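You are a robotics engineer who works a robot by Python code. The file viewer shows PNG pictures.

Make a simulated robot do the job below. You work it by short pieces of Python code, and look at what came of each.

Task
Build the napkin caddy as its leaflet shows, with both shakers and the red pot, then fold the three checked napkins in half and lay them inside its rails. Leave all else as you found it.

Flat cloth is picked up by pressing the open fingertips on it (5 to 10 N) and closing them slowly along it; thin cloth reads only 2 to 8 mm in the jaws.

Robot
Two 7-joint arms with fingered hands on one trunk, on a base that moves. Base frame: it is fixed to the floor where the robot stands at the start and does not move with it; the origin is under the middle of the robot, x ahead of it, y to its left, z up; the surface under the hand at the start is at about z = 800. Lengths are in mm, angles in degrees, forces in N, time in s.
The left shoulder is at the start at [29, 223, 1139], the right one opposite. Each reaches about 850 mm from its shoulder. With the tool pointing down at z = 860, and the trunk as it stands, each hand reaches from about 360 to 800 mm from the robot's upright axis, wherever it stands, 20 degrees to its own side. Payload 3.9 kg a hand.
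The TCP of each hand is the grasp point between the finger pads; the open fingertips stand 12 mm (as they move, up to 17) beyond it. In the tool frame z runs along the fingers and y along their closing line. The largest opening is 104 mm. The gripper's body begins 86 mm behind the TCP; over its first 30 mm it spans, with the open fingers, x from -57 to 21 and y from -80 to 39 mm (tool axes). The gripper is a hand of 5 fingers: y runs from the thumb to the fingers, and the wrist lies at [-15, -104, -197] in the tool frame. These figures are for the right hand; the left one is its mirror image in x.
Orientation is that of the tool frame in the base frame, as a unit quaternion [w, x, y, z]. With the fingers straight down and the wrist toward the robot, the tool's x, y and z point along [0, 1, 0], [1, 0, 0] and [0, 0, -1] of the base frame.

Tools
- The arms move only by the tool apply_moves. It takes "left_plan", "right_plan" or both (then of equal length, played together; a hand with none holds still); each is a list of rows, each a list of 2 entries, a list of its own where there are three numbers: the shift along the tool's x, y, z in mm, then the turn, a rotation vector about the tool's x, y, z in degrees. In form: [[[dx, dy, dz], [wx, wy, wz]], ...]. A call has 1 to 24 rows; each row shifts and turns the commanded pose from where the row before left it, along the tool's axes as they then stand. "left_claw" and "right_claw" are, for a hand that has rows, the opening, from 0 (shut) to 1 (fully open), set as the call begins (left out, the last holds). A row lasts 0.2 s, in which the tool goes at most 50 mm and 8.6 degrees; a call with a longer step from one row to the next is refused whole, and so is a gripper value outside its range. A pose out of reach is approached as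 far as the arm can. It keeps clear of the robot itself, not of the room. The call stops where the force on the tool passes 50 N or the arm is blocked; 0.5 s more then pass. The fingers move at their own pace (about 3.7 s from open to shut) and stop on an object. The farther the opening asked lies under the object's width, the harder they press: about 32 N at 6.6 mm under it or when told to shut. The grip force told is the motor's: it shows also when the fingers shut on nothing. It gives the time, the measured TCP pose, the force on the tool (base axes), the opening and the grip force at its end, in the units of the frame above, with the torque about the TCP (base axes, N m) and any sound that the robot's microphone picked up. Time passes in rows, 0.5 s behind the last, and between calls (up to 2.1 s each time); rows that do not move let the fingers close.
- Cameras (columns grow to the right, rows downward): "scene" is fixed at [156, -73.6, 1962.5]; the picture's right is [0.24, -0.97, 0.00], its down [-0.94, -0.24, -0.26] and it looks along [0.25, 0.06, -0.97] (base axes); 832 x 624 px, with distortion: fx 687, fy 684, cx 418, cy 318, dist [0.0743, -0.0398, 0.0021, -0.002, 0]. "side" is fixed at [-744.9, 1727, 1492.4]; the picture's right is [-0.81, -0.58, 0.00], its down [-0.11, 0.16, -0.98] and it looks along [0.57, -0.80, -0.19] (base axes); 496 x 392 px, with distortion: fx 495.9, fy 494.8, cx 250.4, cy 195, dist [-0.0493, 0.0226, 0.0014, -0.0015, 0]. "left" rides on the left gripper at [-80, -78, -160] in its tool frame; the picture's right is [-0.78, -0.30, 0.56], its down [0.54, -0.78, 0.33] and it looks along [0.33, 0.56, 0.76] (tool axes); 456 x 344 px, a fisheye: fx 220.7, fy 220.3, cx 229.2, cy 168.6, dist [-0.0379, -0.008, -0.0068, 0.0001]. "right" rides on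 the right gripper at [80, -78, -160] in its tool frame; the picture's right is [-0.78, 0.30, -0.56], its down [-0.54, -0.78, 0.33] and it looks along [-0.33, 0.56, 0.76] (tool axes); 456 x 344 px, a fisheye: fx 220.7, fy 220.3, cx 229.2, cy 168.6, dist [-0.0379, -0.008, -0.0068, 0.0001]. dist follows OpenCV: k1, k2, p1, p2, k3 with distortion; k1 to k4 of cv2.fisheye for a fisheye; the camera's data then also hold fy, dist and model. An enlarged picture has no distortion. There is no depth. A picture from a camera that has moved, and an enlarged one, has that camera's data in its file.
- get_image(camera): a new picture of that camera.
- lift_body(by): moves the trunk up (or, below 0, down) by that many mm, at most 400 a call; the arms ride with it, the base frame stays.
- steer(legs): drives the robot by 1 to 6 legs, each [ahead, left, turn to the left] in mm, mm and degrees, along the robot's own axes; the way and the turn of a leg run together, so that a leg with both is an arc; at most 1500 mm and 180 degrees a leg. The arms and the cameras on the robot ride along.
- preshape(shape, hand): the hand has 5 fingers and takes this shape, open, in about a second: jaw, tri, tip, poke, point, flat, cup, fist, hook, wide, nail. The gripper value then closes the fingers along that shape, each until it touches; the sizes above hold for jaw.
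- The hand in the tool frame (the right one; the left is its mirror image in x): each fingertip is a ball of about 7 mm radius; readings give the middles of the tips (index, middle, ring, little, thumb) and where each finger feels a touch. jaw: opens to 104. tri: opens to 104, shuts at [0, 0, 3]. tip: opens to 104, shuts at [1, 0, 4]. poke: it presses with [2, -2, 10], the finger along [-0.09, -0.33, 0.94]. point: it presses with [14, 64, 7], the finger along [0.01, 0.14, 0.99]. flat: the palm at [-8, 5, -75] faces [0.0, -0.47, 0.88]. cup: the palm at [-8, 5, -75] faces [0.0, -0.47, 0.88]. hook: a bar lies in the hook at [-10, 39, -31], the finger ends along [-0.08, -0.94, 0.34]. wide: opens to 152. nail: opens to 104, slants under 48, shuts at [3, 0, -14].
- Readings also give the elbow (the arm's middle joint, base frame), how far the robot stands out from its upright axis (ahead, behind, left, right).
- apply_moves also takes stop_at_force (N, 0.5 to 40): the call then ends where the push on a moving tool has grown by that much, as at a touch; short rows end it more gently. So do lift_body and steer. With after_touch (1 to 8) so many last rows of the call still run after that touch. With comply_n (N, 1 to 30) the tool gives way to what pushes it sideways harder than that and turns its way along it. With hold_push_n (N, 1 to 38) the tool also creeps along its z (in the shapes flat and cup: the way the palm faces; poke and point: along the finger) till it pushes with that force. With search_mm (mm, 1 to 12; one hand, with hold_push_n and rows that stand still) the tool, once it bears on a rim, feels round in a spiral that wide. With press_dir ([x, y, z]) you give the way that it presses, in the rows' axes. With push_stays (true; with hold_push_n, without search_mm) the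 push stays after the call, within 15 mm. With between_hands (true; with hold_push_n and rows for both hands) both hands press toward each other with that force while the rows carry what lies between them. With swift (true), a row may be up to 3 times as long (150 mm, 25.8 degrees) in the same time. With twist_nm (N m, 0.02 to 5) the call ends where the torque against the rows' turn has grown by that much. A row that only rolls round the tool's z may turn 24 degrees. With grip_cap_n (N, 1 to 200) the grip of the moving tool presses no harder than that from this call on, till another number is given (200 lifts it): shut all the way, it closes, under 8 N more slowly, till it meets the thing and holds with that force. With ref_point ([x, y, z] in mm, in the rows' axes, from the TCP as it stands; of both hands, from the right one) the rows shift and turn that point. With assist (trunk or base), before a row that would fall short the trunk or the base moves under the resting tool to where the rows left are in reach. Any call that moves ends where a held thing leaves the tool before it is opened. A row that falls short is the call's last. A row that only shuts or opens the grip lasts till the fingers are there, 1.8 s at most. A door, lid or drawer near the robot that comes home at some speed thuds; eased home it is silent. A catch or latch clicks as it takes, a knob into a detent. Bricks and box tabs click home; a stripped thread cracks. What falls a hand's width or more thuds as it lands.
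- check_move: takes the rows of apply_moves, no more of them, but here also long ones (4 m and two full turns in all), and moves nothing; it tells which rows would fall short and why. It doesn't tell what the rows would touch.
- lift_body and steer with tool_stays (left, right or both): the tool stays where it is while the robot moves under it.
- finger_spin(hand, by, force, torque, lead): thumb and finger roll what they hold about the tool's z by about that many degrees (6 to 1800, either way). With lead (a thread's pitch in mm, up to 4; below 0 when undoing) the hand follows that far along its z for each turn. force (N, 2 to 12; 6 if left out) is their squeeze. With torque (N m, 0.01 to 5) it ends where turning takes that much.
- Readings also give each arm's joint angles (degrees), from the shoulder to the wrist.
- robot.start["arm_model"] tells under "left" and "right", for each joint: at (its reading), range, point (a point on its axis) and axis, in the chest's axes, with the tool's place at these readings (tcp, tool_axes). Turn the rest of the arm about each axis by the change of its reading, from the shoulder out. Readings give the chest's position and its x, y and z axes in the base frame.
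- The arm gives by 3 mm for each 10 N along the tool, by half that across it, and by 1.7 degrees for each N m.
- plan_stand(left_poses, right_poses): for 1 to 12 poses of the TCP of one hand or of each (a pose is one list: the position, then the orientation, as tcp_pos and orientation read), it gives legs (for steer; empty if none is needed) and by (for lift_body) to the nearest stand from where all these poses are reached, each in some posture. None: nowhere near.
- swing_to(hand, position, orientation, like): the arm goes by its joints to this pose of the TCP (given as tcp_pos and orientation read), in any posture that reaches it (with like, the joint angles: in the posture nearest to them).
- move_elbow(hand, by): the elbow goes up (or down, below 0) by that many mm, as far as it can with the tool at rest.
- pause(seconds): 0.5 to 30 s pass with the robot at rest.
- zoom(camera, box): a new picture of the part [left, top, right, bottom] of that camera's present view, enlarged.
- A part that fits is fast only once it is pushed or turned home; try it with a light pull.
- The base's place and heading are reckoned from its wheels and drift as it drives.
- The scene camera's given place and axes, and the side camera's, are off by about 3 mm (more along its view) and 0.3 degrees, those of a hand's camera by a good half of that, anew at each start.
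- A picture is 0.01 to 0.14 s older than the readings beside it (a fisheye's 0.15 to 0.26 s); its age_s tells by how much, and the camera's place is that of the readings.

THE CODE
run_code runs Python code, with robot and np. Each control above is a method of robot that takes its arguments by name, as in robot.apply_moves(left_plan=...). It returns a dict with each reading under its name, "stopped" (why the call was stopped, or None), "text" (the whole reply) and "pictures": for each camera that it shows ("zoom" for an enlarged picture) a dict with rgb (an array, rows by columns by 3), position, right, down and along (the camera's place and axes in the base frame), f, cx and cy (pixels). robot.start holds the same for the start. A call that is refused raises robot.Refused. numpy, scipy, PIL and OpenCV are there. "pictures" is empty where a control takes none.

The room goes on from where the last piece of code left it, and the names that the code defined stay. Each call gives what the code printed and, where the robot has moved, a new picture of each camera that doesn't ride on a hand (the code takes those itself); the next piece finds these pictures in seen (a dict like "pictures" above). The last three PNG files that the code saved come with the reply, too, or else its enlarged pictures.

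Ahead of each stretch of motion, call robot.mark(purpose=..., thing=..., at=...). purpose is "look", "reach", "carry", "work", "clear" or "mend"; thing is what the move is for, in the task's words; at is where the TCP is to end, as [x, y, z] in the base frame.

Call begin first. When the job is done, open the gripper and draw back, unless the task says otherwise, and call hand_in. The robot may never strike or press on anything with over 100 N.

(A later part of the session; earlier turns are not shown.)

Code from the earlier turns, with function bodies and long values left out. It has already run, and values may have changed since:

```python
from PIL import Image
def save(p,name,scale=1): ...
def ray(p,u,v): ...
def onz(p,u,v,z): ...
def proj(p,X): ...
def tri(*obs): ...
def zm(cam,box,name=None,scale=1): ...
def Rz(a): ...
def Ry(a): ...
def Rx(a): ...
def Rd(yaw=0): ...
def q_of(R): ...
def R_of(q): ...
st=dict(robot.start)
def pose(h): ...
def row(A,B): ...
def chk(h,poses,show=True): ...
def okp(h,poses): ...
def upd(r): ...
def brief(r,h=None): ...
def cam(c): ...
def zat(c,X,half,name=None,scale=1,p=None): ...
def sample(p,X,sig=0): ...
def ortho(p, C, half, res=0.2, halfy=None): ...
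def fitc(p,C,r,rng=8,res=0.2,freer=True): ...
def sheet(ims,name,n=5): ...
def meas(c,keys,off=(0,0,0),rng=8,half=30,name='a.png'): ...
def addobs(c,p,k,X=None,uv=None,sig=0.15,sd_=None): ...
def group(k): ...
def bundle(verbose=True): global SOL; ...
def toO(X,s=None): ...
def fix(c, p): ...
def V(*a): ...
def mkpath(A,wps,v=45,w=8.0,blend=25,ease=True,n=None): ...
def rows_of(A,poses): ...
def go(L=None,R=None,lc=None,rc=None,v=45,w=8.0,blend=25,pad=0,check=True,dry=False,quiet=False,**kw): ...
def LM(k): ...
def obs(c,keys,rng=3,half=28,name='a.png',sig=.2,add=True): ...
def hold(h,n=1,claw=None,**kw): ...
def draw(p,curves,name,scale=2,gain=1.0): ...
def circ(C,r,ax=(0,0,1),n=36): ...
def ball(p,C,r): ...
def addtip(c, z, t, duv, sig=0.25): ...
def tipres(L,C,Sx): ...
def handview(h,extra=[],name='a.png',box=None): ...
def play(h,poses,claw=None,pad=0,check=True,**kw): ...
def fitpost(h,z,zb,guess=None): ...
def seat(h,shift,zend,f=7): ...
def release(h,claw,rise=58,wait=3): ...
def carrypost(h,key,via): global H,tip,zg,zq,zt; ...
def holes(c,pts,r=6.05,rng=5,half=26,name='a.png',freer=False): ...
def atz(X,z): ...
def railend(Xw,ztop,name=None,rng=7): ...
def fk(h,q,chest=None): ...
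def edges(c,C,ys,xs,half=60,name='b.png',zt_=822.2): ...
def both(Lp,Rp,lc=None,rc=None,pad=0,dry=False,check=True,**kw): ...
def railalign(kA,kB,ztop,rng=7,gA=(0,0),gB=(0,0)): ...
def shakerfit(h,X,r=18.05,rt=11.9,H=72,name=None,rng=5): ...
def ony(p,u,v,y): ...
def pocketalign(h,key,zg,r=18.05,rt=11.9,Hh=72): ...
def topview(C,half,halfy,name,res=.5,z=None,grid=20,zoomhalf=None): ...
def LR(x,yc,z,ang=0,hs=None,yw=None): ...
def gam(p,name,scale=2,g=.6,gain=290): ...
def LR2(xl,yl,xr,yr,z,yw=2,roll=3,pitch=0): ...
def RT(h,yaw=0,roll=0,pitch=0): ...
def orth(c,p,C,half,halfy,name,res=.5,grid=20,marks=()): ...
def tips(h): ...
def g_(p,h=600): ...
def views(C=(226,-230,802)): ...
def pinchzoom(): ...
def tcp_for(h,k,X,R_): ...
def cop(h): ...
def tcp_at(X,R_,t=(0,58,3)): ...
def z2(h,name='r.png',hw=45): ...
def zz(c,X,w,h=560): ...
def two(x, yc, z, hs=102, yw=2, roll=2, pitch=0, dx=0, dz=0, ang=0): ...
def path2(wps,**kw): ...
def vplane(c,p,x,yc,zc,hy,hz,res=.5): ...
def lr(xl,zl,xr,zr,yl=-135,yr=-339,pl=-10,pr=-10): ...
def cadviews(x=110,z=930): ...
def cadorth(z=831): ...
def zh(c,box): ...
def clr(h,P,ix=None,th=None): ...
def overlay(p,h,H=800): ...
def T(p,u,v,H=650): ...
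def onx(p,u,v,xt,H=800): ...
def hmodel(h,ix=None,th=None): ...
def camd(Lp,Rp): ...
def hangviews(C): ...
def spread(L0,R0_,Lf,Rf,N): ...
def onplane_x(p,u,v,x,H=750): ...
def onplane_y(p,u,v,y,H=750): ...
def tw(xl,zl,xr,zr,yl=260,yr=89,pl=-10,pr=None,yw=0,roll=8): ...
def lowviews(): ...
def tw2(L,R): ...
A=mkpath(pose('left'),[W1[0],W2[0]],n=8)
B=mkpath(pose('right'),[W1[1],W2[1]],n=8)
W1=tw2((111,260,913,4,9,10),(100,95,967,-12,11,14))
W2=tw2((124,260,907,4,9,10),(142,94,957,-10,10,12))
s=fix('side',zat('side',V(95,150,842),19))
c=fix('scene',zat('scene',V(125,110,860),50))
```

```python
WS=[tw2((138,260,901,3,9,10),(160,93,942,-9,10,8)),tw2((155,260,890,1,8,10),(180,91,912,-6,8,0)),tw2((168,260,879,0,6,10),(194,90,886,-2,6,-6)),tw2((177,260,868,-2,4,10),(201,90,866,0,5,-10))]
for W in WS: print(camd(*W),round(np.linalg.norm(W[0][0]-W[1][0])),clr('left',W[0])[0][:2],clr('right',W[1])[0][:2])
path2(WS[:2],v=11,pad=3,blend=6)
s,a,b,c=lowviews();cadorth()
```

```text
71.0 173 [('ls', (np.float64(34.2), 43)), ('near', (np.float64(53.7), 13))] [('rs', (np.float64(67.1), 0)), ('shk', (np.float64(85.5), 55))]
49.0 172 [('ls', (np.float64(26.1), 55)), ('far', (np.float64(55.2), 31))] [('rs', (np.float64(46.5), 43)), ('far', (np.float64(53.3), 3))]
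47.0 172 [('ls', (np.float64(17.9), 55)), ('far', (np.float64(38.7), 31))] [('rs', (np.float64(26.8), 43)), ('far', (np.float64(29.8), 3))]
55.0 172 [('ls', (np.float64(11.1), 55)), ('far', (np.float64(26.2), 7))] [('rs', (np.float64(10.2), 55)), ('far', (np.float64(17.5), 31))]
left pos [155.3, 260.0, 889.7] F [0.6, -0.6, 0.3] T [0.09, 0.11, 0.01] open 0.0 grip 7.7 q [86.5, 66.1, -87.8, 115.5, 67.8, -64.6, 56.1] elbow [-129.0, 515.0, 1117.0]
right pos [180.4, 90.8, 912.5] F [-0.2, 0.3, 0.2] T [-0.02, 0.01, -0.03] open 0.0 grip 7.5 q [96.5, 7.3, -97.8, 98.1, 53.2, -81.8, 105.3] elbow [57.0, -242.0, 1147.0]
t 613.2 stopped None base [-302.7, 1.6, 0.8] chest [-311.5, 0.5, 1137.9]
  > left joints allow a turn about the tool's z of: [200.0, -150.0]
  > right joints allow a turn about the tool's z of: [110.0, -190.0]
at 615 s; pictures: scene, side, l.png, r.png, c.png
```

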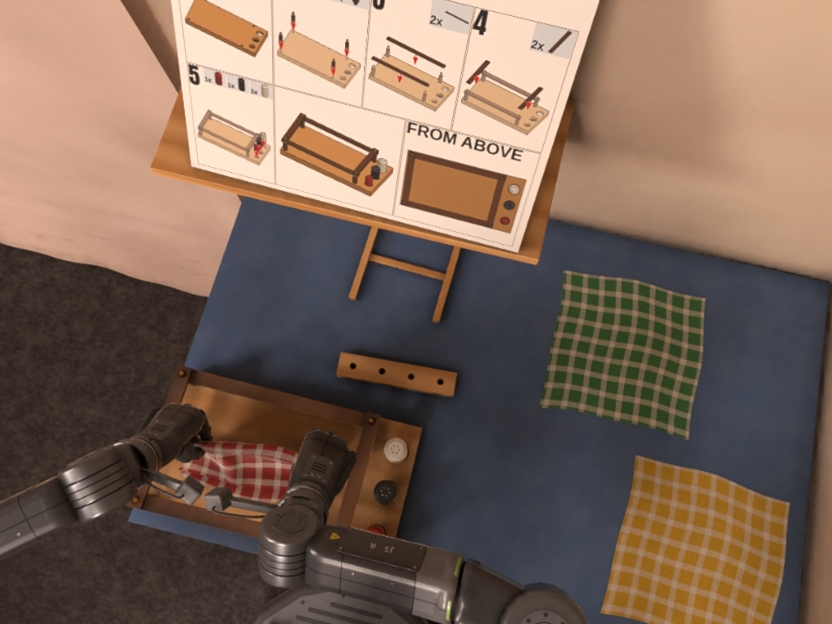

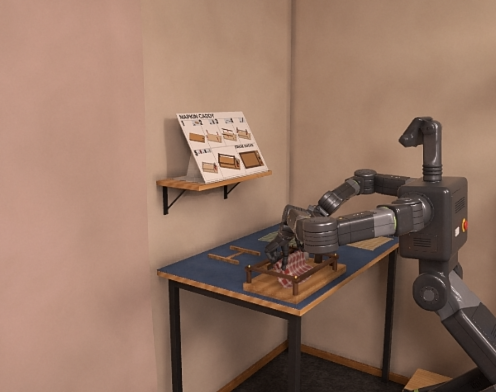

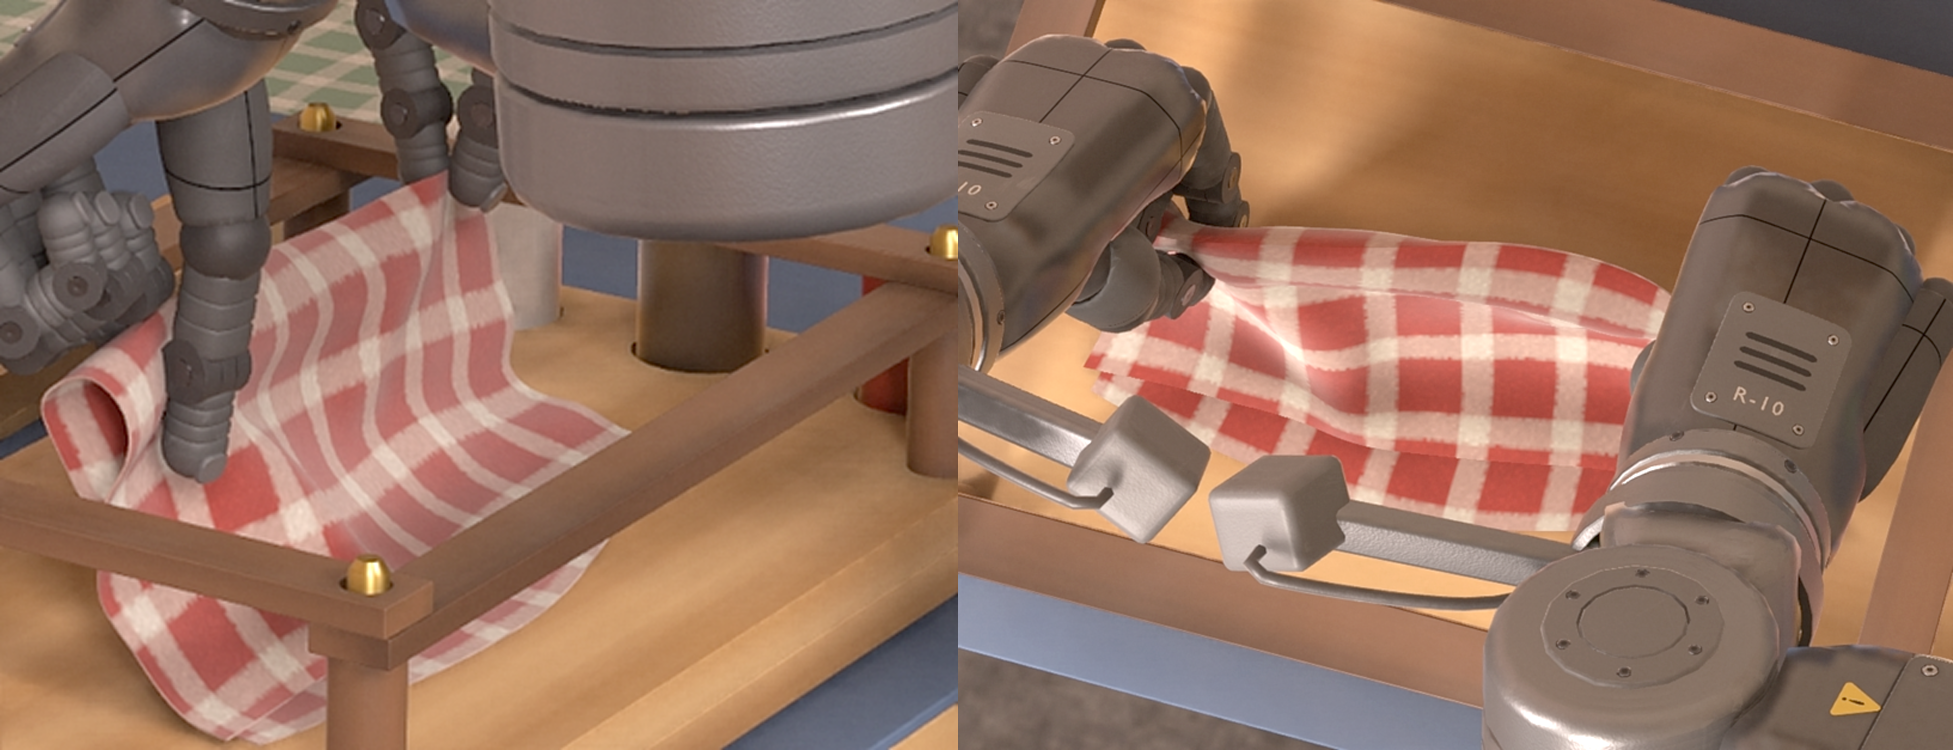

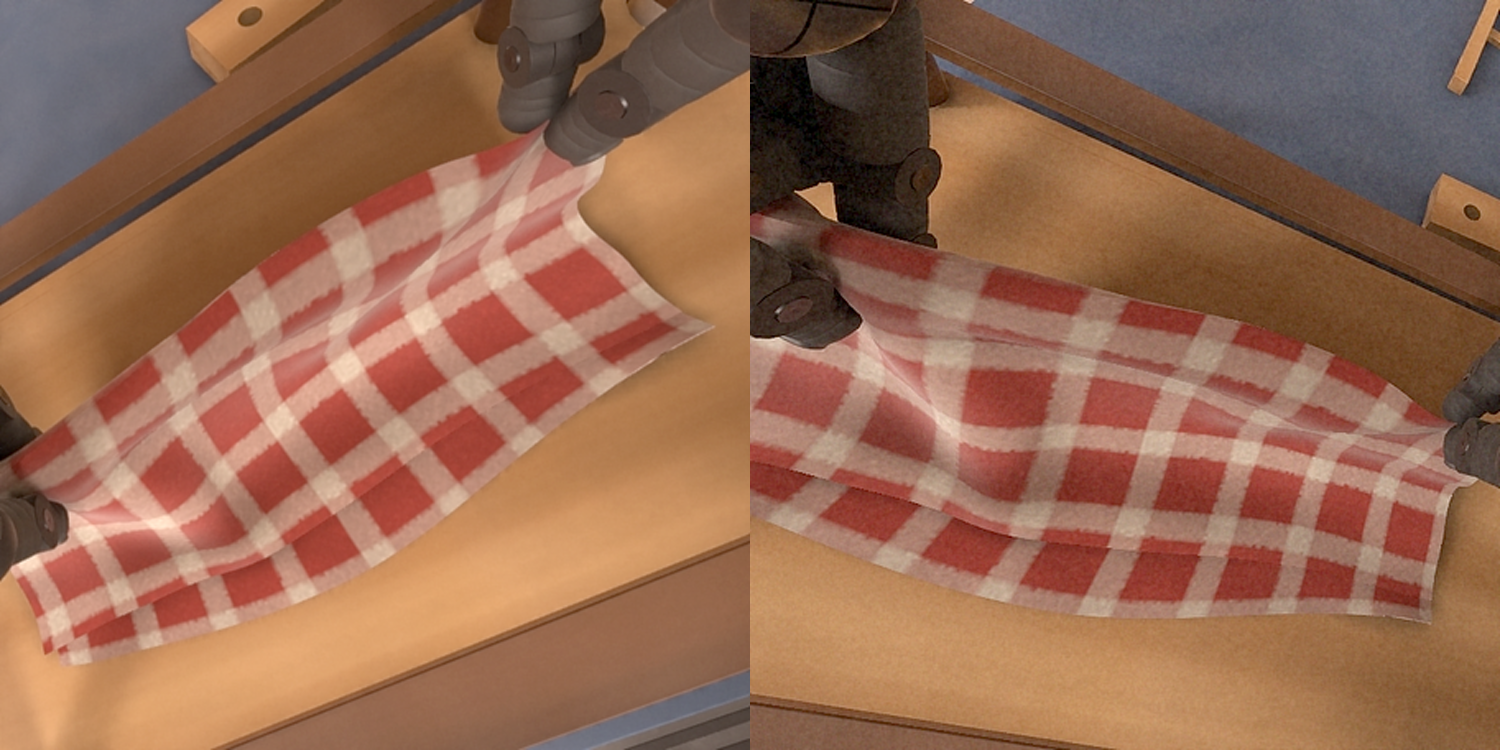

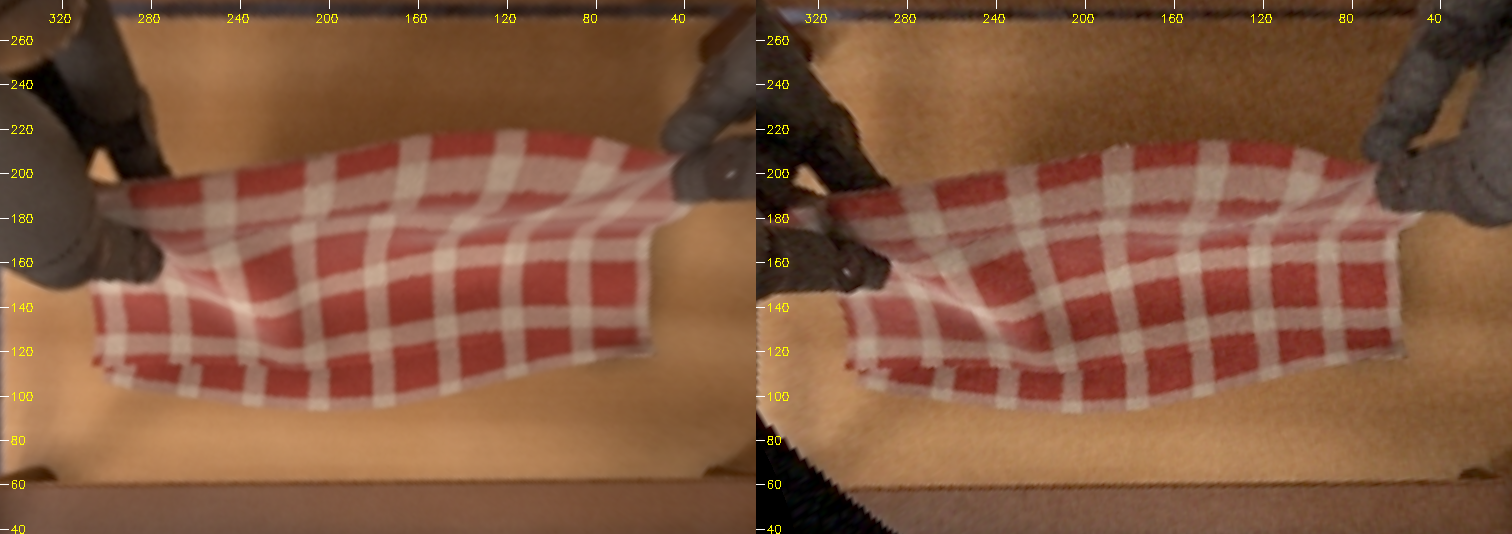

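```python
WS=[tw2((169,260,880,-3,7,10),(196,90,888,1,7,-7)),tw2((180,260,869,-5,5,10),(208,90,868,5,5,-14))]
A=mkpath(pose('left'),[w[0] for w in WS],n=7);B=mkpath(pose('right'),[w[1] for w in WS],n=7)
print([camd(a,b) for a,b in zip(A,B)],clr('left',A[-1])[0][:2],clr('right',B[-1])[0][:2])
print(clr('left',A[-1],22,-22)[0][:2],clr('right',B[-1],14,-14)[0][:2])
if min(camd(a,b) for a,b in zip(A,B))>=48 and clr('left',A[-1])[0][0][1][0]>6 and clr('right',B[-1])[0][0][1][0]>6:
    both(A,B,pad=3)
    s,a,b,c=lowviews();cadorth()
```

```text
[49.0, 51.0, 55.0, 60.0, 65.0, 70.0, 73.0] [('ls', (np.float64(11.7), 55)), ('far', (np.float64(23.0), 31))] [('rs', (np.float64(12.8), 55)), ('far', (np.float64(13.5), 5))]
[('ls', (np.float64(11.7), 55)), ('far', (np.float64(18.2), 6))] [('far', (np.float64(6.6), 3)), ('rs', (np.float64(12.8), 55))]
left pos [180.1, 259.6, 869.0] F [0.6, -0.5, 0.4] T [0.06, 0.11, 0.01] open 0.0 grip 8.0 q [85.0, 61.9, -88.7, 109.2, 67.2, -62.0, 47.9] elbow [-109.0, 503.0, 1109.0]
right pos [207.6, 90.1, 867.3] F [-0.4, 0.0, -0.1] T [0.04, -0.05, 0.0] open 0.0 grip 7.3 q [93.1, 7.2, -107.7, 99.2, 32.4, -75.0, 106.7] elbow [57.0, -241.9, 1124.0]
t 617.3 stopped None base [-302.7, 1.6, 0.8] chest [-311.3, 0.4, 1137.7]
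  > left joints allow a turn about the tool's z of: [180.0, -150.0]
  > right joints allow a turn about the tool's z of: [110.0, -80.0]
[[-1.3, 4.0, 4.1], [8.8, -3.1, -57.8], [25.2, -5.1, -64.8], [36.7, -6.3, -71.3], [4.5, -6.6, 2.9]] [[2.2, 1.1, 2.5], [-8.0, -2.3, -58.8], [-25.3, -4.5, -66.2], [-38.2, -5.4, -71.5], [-4.3, -9.5, 4.2]]
at 618 s; pictures: scene, side, l.png, r.png, c.png
```

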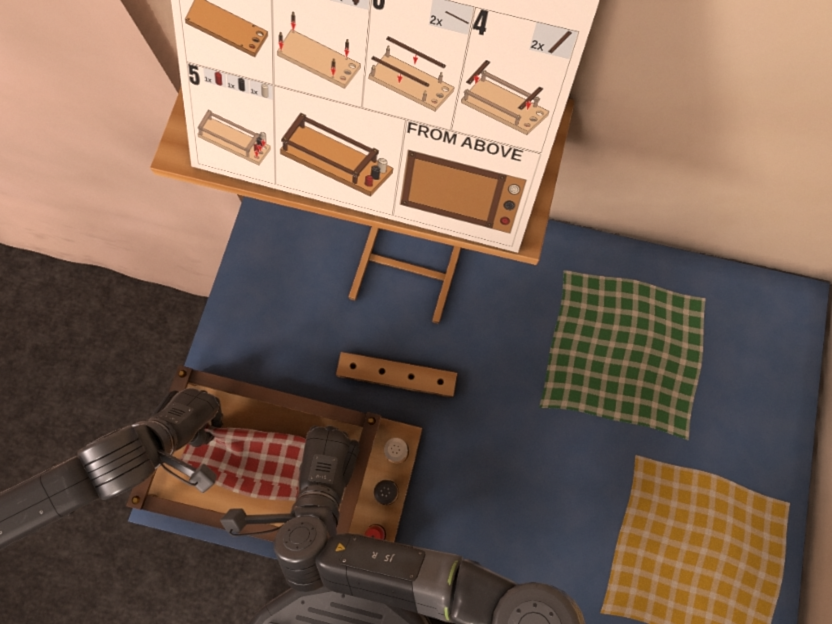

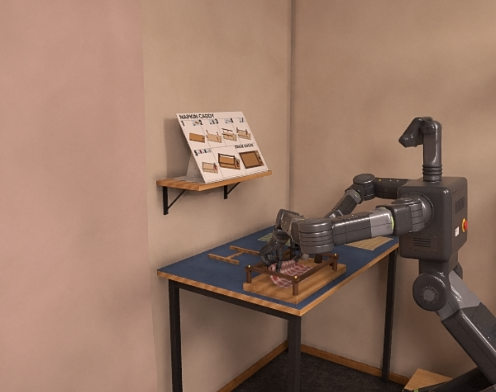

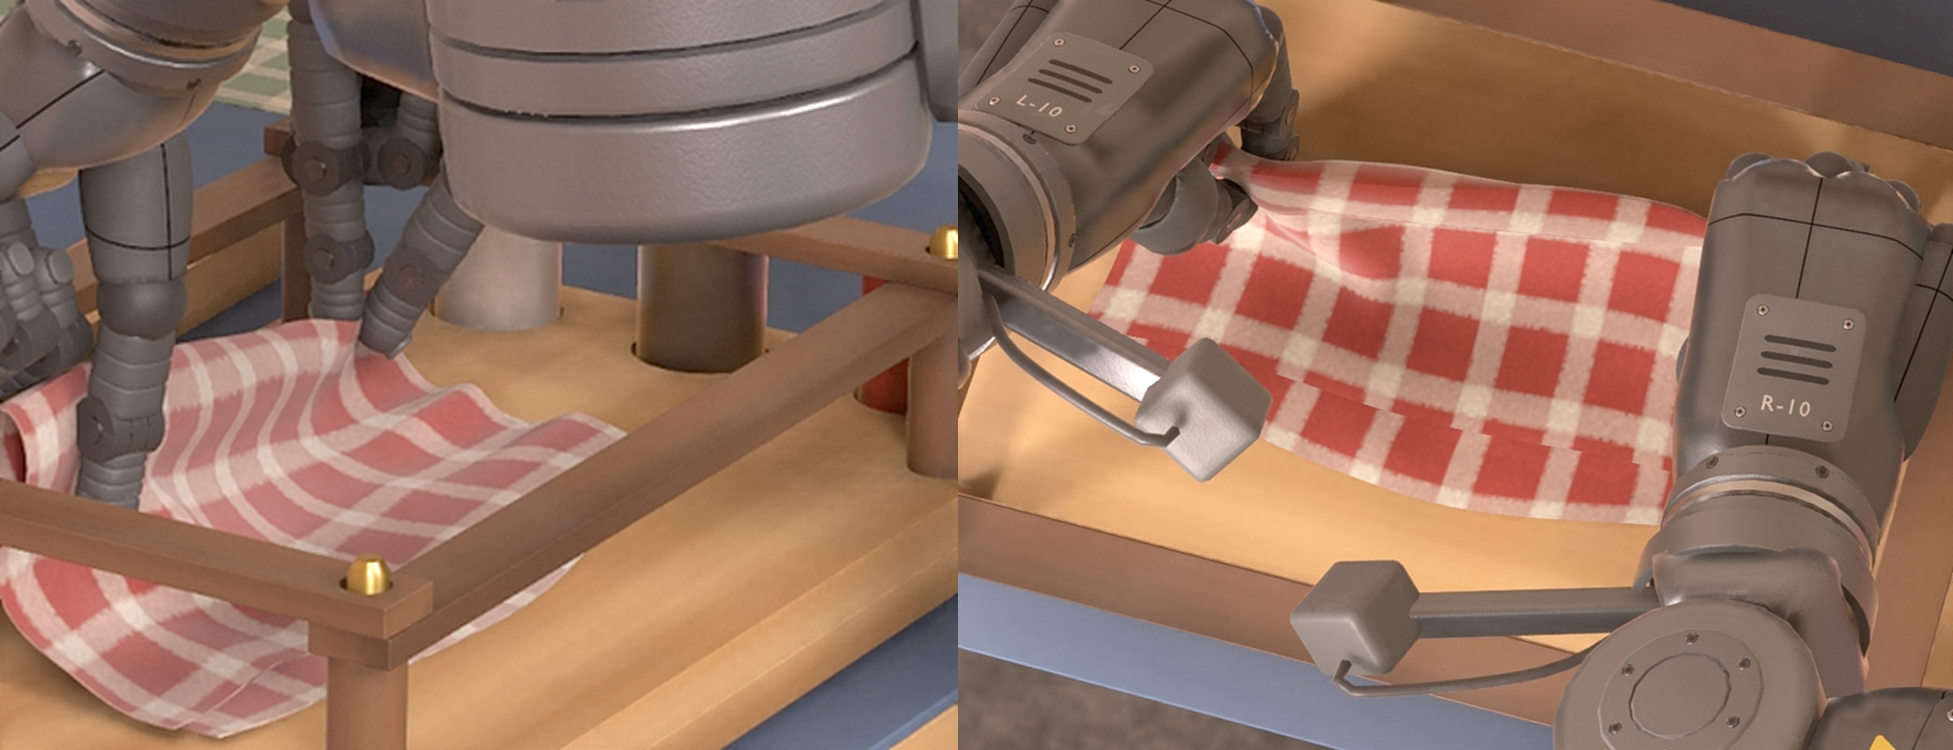

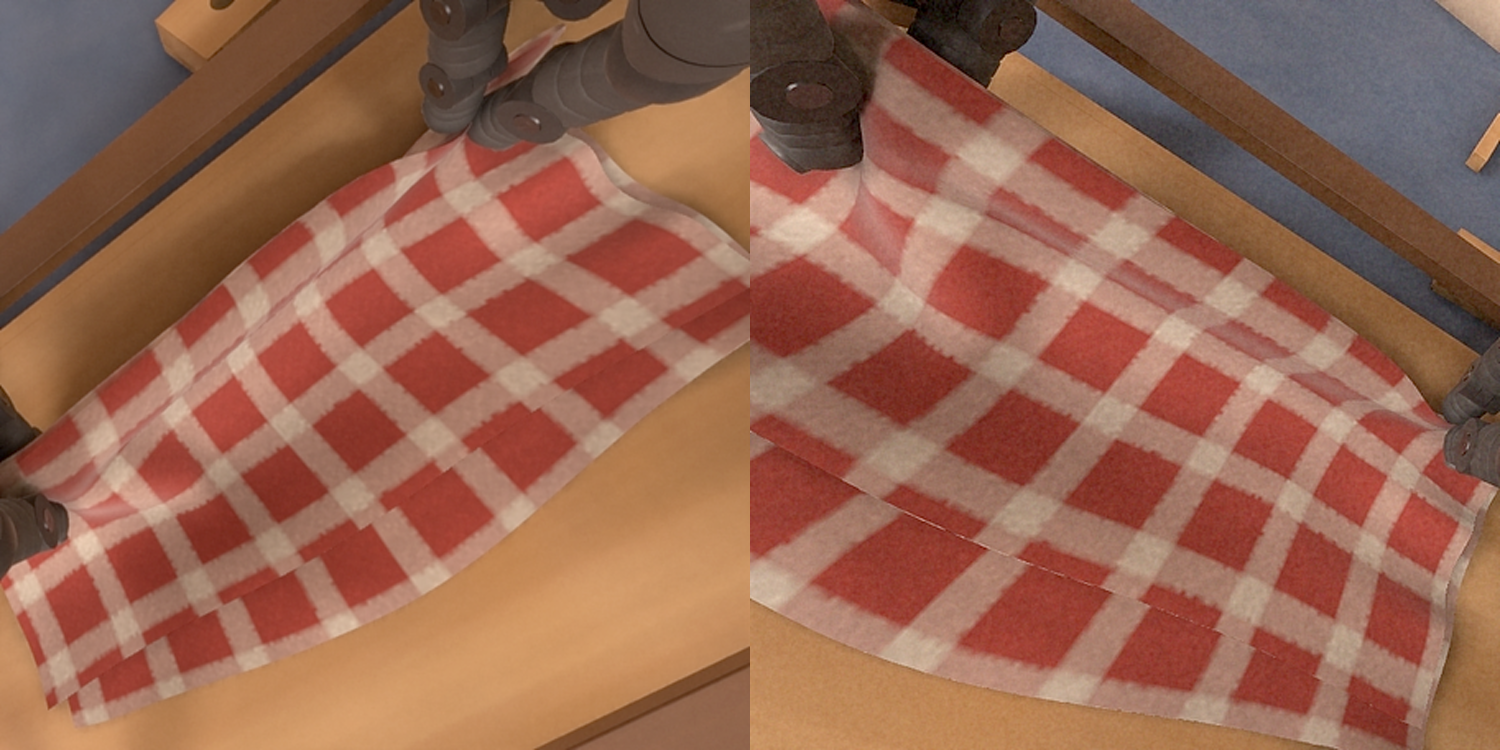

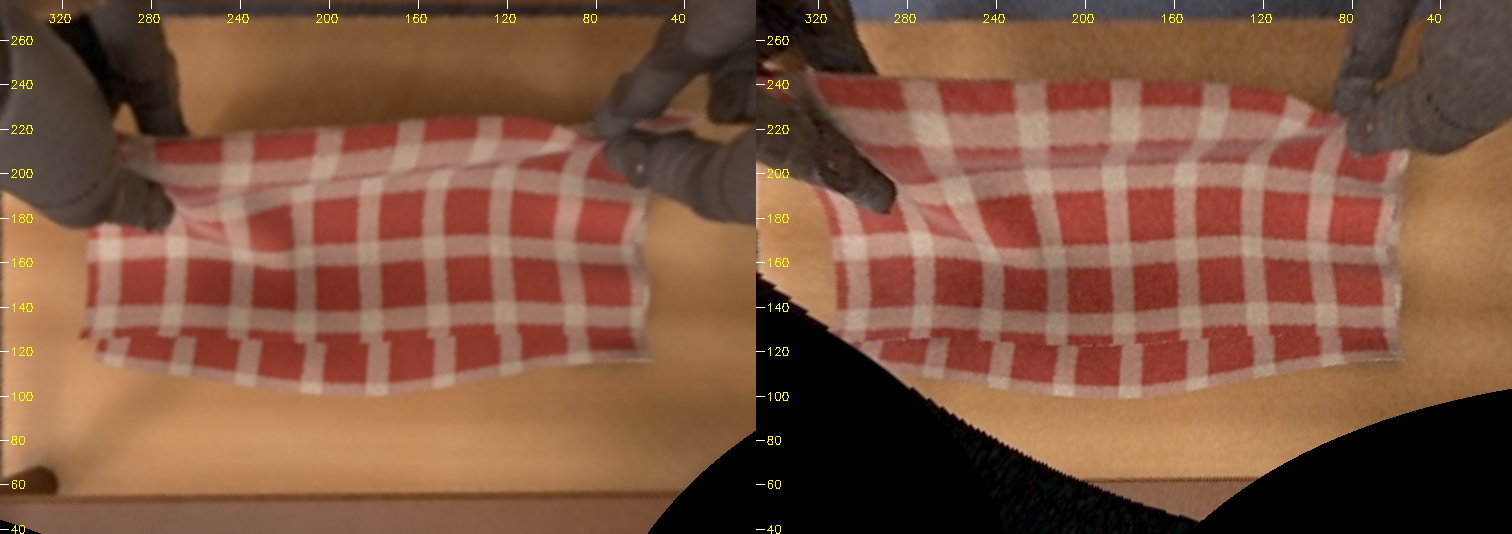

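```python
robot.mark(purpose='clear',thing='red checked napkin',at=[200,178,950])
both([pose('left')],[pose('right')],lc=.28,rc=.13,pad=3)
WS=[tw2((188,260,886,-5,5,6),(208,90,884,5,5,-14)),tw2((196,262,912,-5,5,0),(210,86,910,5,5,-12)),tw2((190,285,965,-5,4,-6),(205,40,965,4,3,-6))]
A=mkpath(pose('left'),[w[0] for w in WS],n=9,blend=8);B=mkpath(pose('right'),[w[1] for w in WS],n=9,blend=8)
print([camd(a,b) for a,b in zip(A,B)],[clr('left',a)[0][0][1][0] for a in A],[clr('right',a)[0][0][1][0] for a in B])
if min(camd(a,b) for a,b in zip(A,B))>=55 and min(clr('left',a)[0][0][1][0] for a in A)>4 and min(clr('right',a)[0][0][1][0] for a in B)>4:
    both(A,B,pad=3)
    P=cadviews();cadorth()
```

```text
left pos [180.1, 259.7, 869.0] F [0.6, -0.5, 0.4] T [0.07, 0.11, 0.01] open 30.2 grip 0.0 q [85.0, 61.9, -88.7, 109.2, 67.2, -62.1, 47.9] elbow [-109.0, 503.0, 1109.0]
right pos [207.7, 90.1, 867.3] F [-0.4, -0.1, 0.0] T [0.04, -0.04, -0.01] open 13.0 grip 0.0 q [93.1, 7.2, -107.7, 99.2, 32.4, -75.0, 106.7] elbow [57.0, -241.9, 1124.0]
t 619.7 stopped None base [-302.7, 1.6, 0.8] chest [-311.2, 0.4, 1137.7]
  > left joints allow a turn about the tool's z of: [180.0, -150.0]
  > right joints allow a turn about the tool's z of: [110.0, -80.0]
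[[0.3, 21.7, 3.7], [8.4, -4.3, -48.3], [24.7, -6.7, -55.1], [35.9, -7.9, -62.2], [0.4, -23.3, 2.9]] [[0.1, 13.6, 3.7], [-8.0, -3.5, -48.6], [-25.0, -7.6, -54.5], [-35.9, -7.7, -61.8], [-0.5, -15.5, 2.9]]
[72.0, 68.0, 65.0, 67.0, 76.0, 88.0, 100.0, 113.0, 120.0] [np.float64(16.9), np.float64(19.6), np.float64(23.9), np.float64(28.4), np.float64(36.8), np.float64(48.4), np.float64(57.2), np.float64(64.2), np.float64(68.4)] [np.float64(8.9), np.float64(15.0), np.float64(21.6), np.float64(30.9), np.float64(38.8), np.float64(41.3), np.float64(47.6), np.float64(56.7), np.float64(62.0)]
left pos [190.2, 285.0, 965.0] F [0.6, -0.5, 0.2] T [0.07, 0.11, 0.03] open 30.2 grip 0.1 q [91.4, 71.1, -83.6, 118.3, 62.8, -60.5, 49.8] elbow [-154.0, 527.0, 1131.0]
right pos [205.6, 39.5, 964.9] F [-0.2, 0.1, -0.3] T [0.03, -0.04, -0.01] open 13.0 grip 0.1 q [104.0, 16.5, -98.2, 104.1, 54.4, -77.4, 92.2] elbow [46.0, -295.0, 1187.0]
t 622.2 stopped None base [-302.7, 1.6, 0.8] chest [-311.1, 0.3, 1136.6]
  > left joints allow a turn about the tool's z of: [200.0, -130.0]
  > right joints allow a turn about the tool's z of: [120.0, -210.0]
[[0.3, 21.7, 3.7], [8.4, -4.3, -48.3], [24.7, -6.7, -55.1], [35.9, -7.9, -62.2], [0.4, -23.3, 2.9]] [[0.1, 13.6, 3.7], [-8.0, -3.5, -48.6], [-25.0, -7.6, -54.5], [-35.9, -7.7, -61.8], [-0.5, -15.5, 2.9]]
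at 622 s; pictures: scene, side, l.png, r.png, c.png
```

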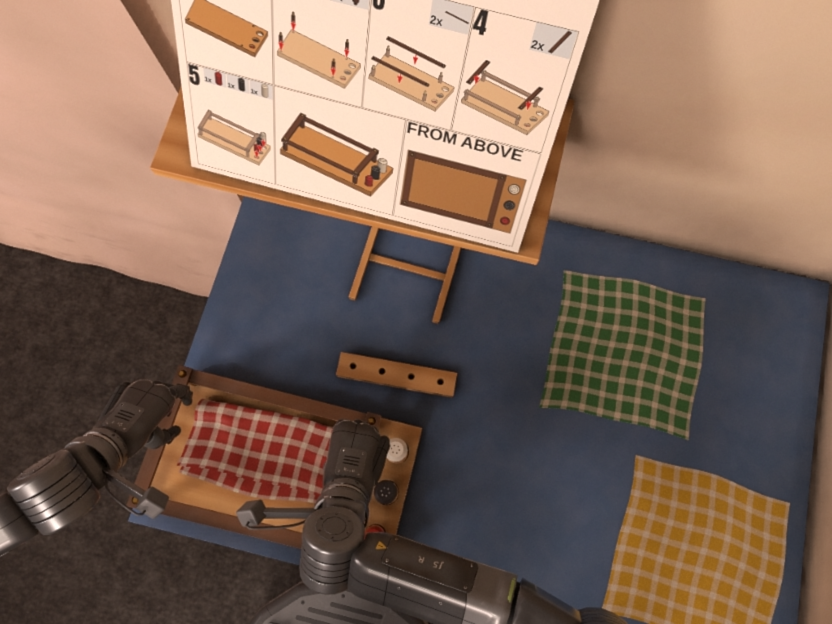

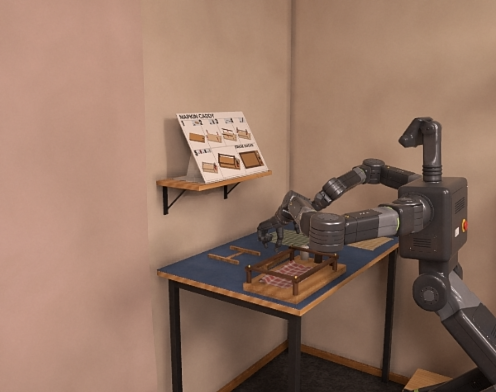

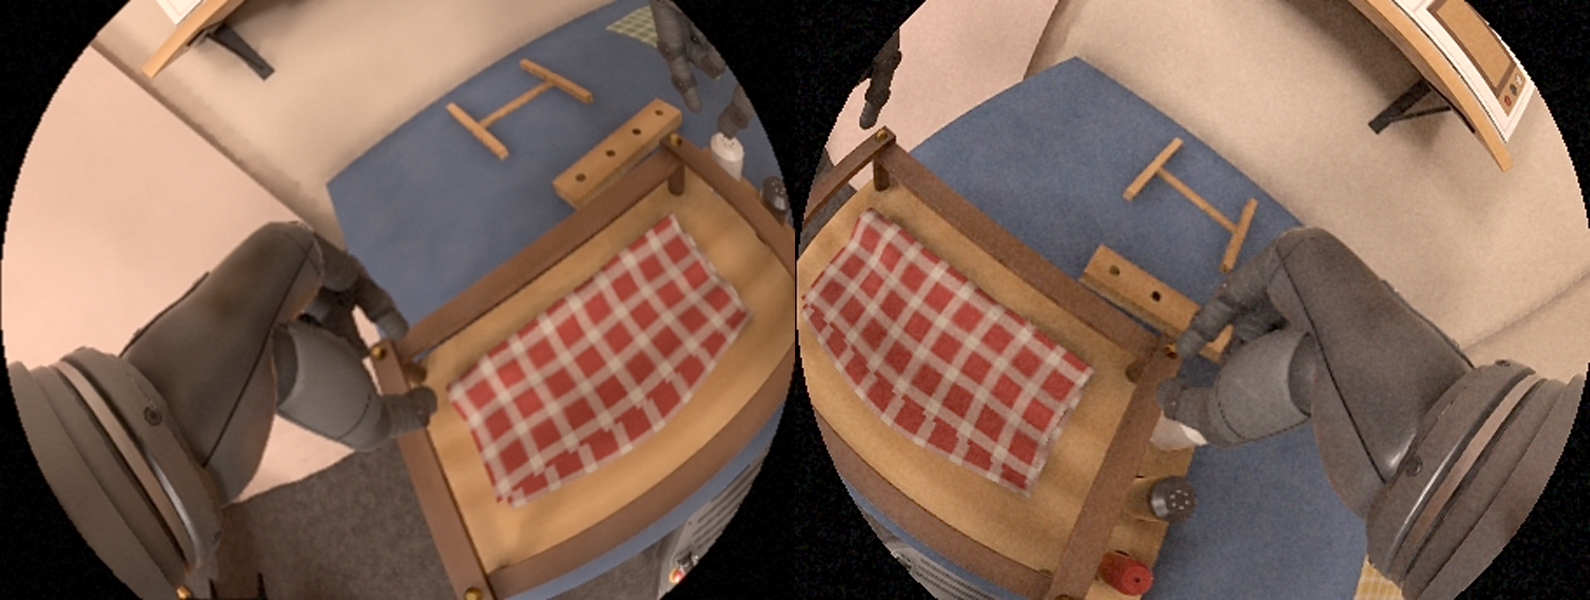

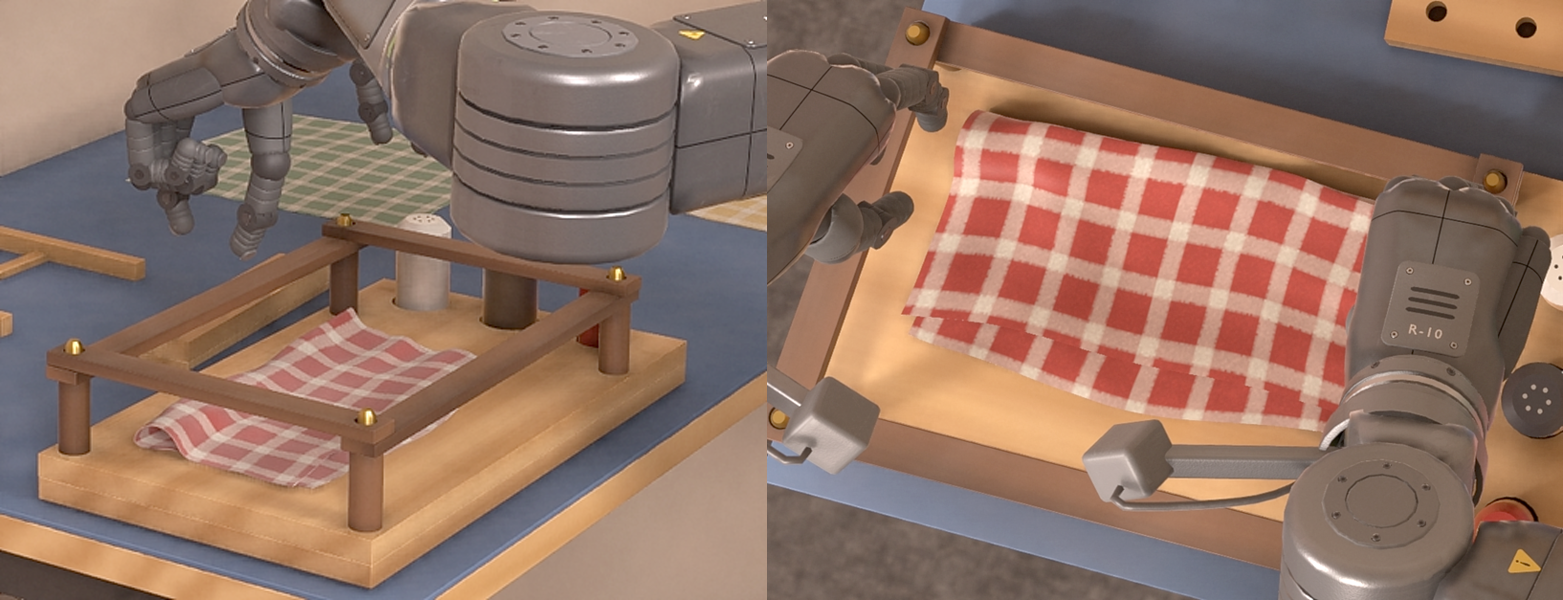

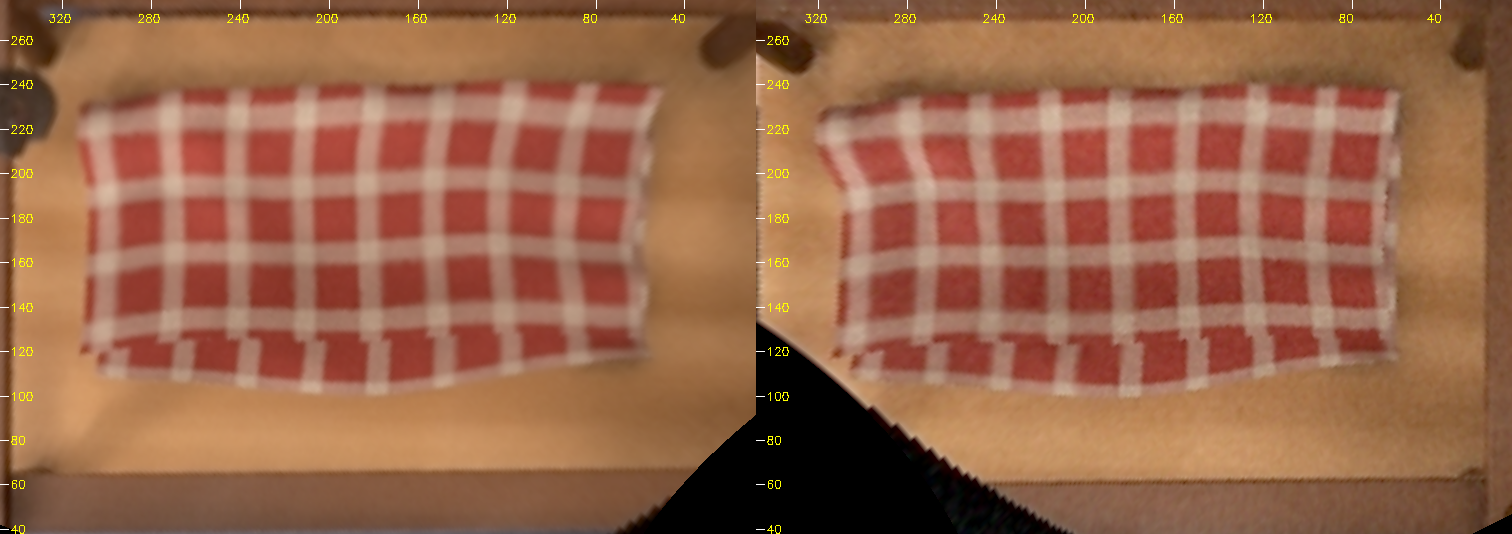

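```python
py=topview([195,-527,801],150,160,'l.png',res=.36)
pg=topview([490,-360,801],150,160,'r.png',res=.36)
a=fix('side',zat('side',V(480,-360,810),36));Image.fromarray(g_(a,700)).save('c.png')
```

```text
at 622 s; pictures: l.png, r.png, c.png
```

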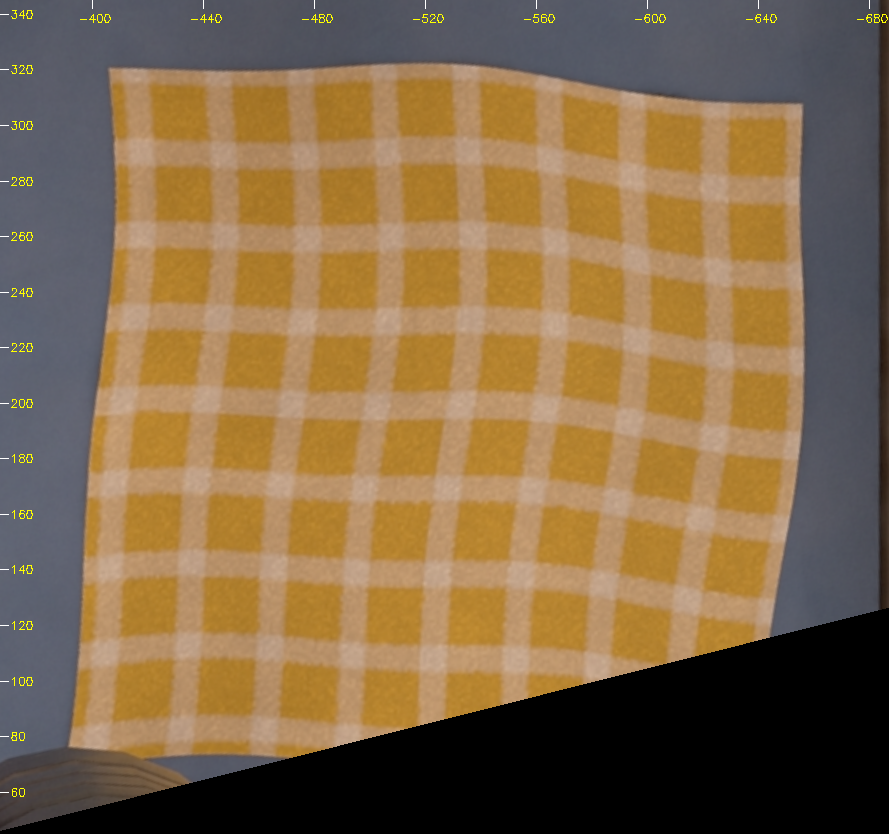

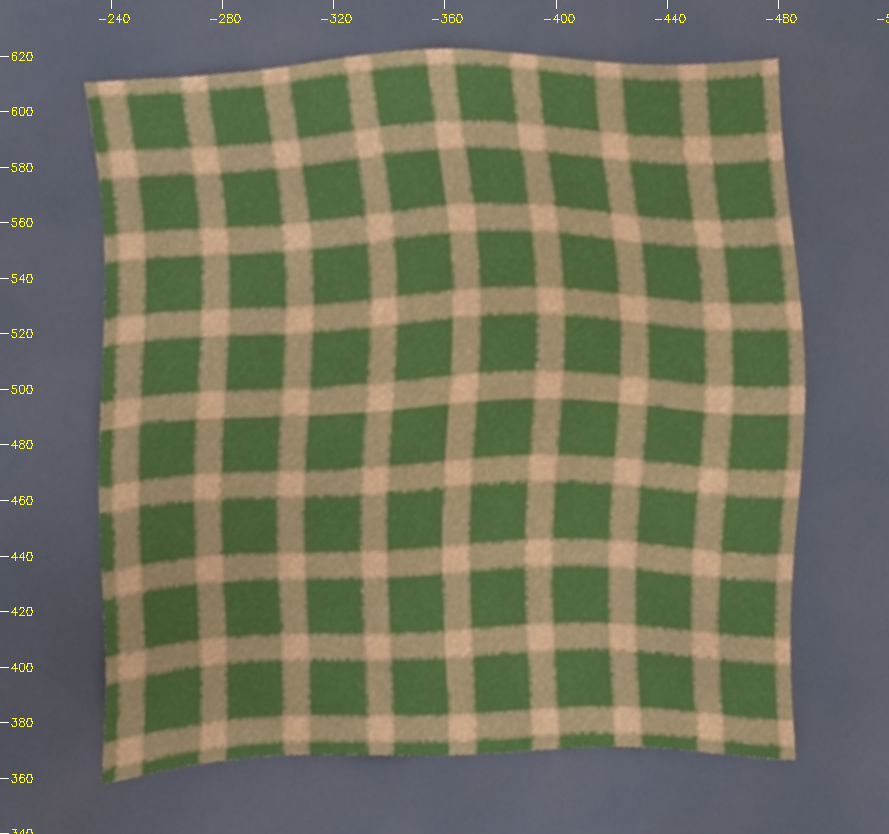

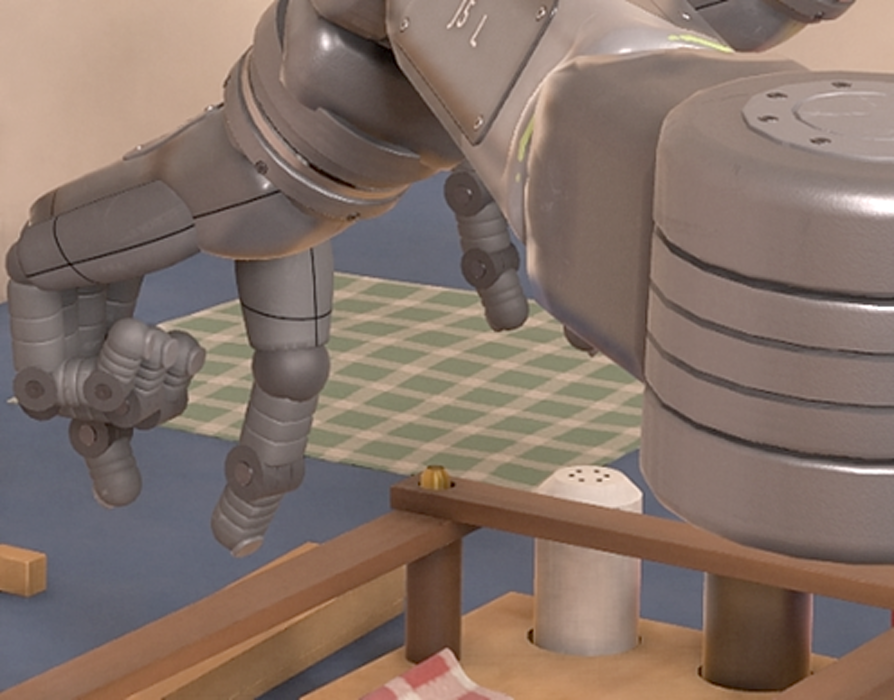

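```python
RY=RT('right',-7,-8,0)
Y0=V(182.5,-624,810)
Rw=[(V(200,-120,955),RT('right',0,0,-4)),(V(185,-540,880),RY),(Y0+V(0,2,22),RY)]
pp=mkpath(pose('right'),Rw+[(Y0-V(0,0,3),RY)],v=45)
print(robot.check_move(right_plan=rows_of(pose('right'),pp))['text'])
S=hmodel('right',58.5,-59.5);print((Y0+S[:,:3]@RY.T)[:,1].min()-12, Y0+RY@V(-15,-104,-197))
```

```text
every row is in reach
right fingertips at the last pose, as now bent (base frame): [[194.0, -626.0, 805.0], [176.0, -625.0, 857.0], [171.0, -640.0, 867.0], [169.0, -650.0, 875.0], [165.0, -623.0, 806.0]]
-675.1026886500421 [  80.81 -598.86 1007.17]
at 622 s; pictures: scene, side
```

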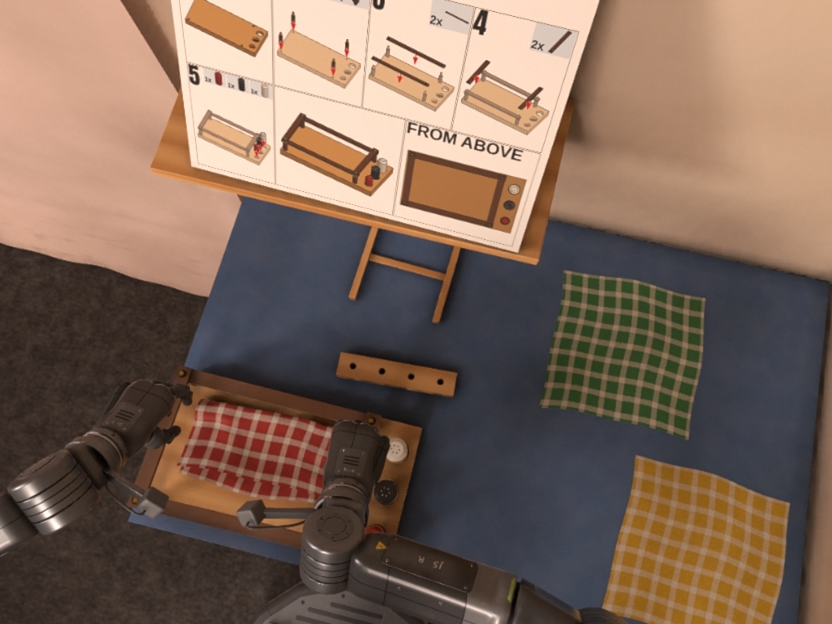

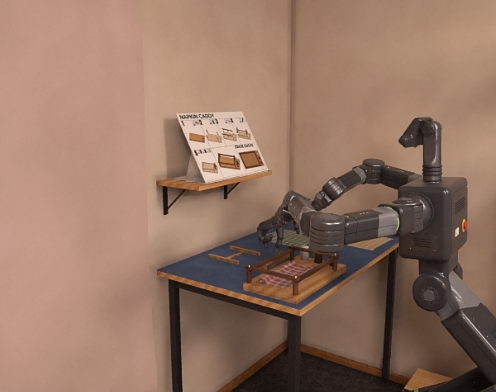

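```python
robot.mark(purpose='reach',thing='yellow checked napkin',at=[182.5,-624,810])
r=go(R=Rw,rc=1,v=44,pad=3)
print(tips('right'),st['right_fingertips'])
pr=cam('right')
i2=orth('right',pr,(190,-560,801),140,130,None,res=.4,marks=tips('right'))
Image.fromarray(np.hstack([i2,g_(pr,700)])).save('c.png')
```

```text
right pos [180.3, -621.2, 833.5] F [-0.2, 0.0, -0.8] T [0.02, -0.07, 0.02] open 104.1 grip 0.1 q [98.0, 82.1, -114.2, 76.6, 82.2, -34.3, 7.1] elbow [-203.0, -545.0, 1132.0]
t 627.1 stopped None base [-302.7, 1.6, 0.8] chest [-312.5, -2.4, 1137.9]
  > right joints allow a turn about the tool's z of: [140.0, 0.0]
[array([ 237.03, -629.16,  830.78]), array([ 176.94, -621.81,  882.76]), array([ 120.61, -613.35,  832.87])] [[-0.3, 57.3, 2.5], [-8.0, -3.5, -48.6], [-25.0, -7.6, -54.5], [-35.9, -7.7, -61.8], [0.3, -60.2, 0.9]]
Traceback (most recent call last):
  File "code213", line 6, in <module>
    Image.fromarray(np.hstack([i2,g_(pr,700)])).save('c.png')
                    ~~~~~~~~~^^^^^^^^^^^^^^^^^
ValueError: all the input array dimensions except for the concatenation axis must match exactly, but along dimension 0, the array at index 0 has size 701 and the array at index 1 has size 700
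at 627 s; pictures: scene, side
```

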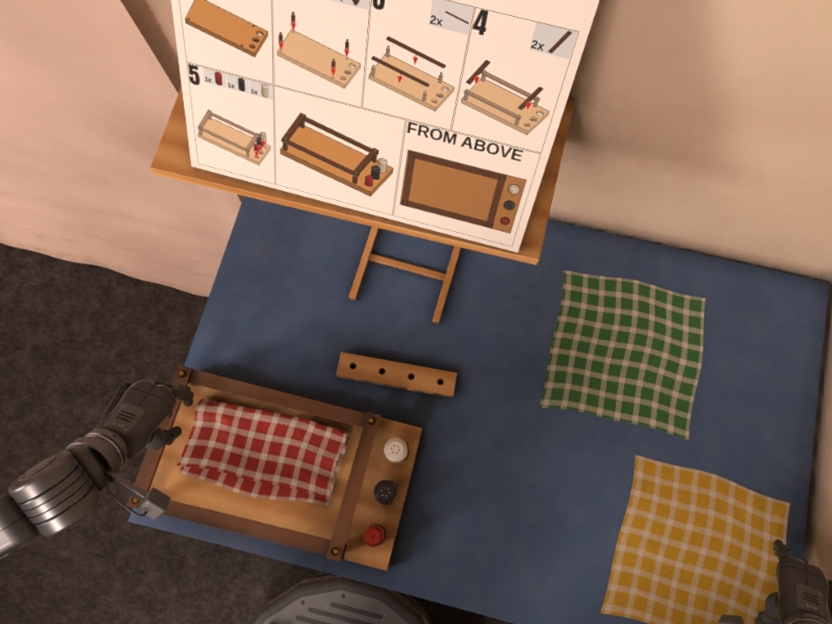

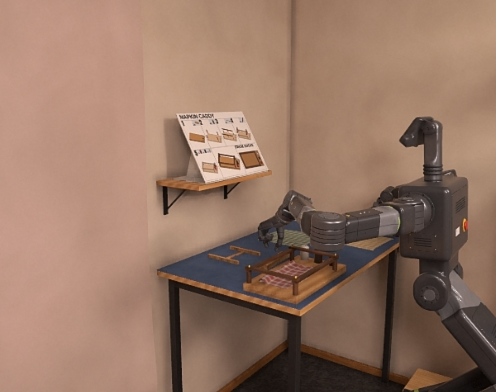

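```python
def hs(*ims):
    H=max(i.shape[0] for i in ims);return Image.fromarray(np.hstack([np.pad(i,((0,H-i.shape[0]),(0,0),(0,0))) for i in ims]))
hs(i2,g_(pr,700)).save('c.png')
topview([158,178,838],120,170,'r.png',res=.36);
```

```text
at 627 s; pictures: c.png, r.png
```

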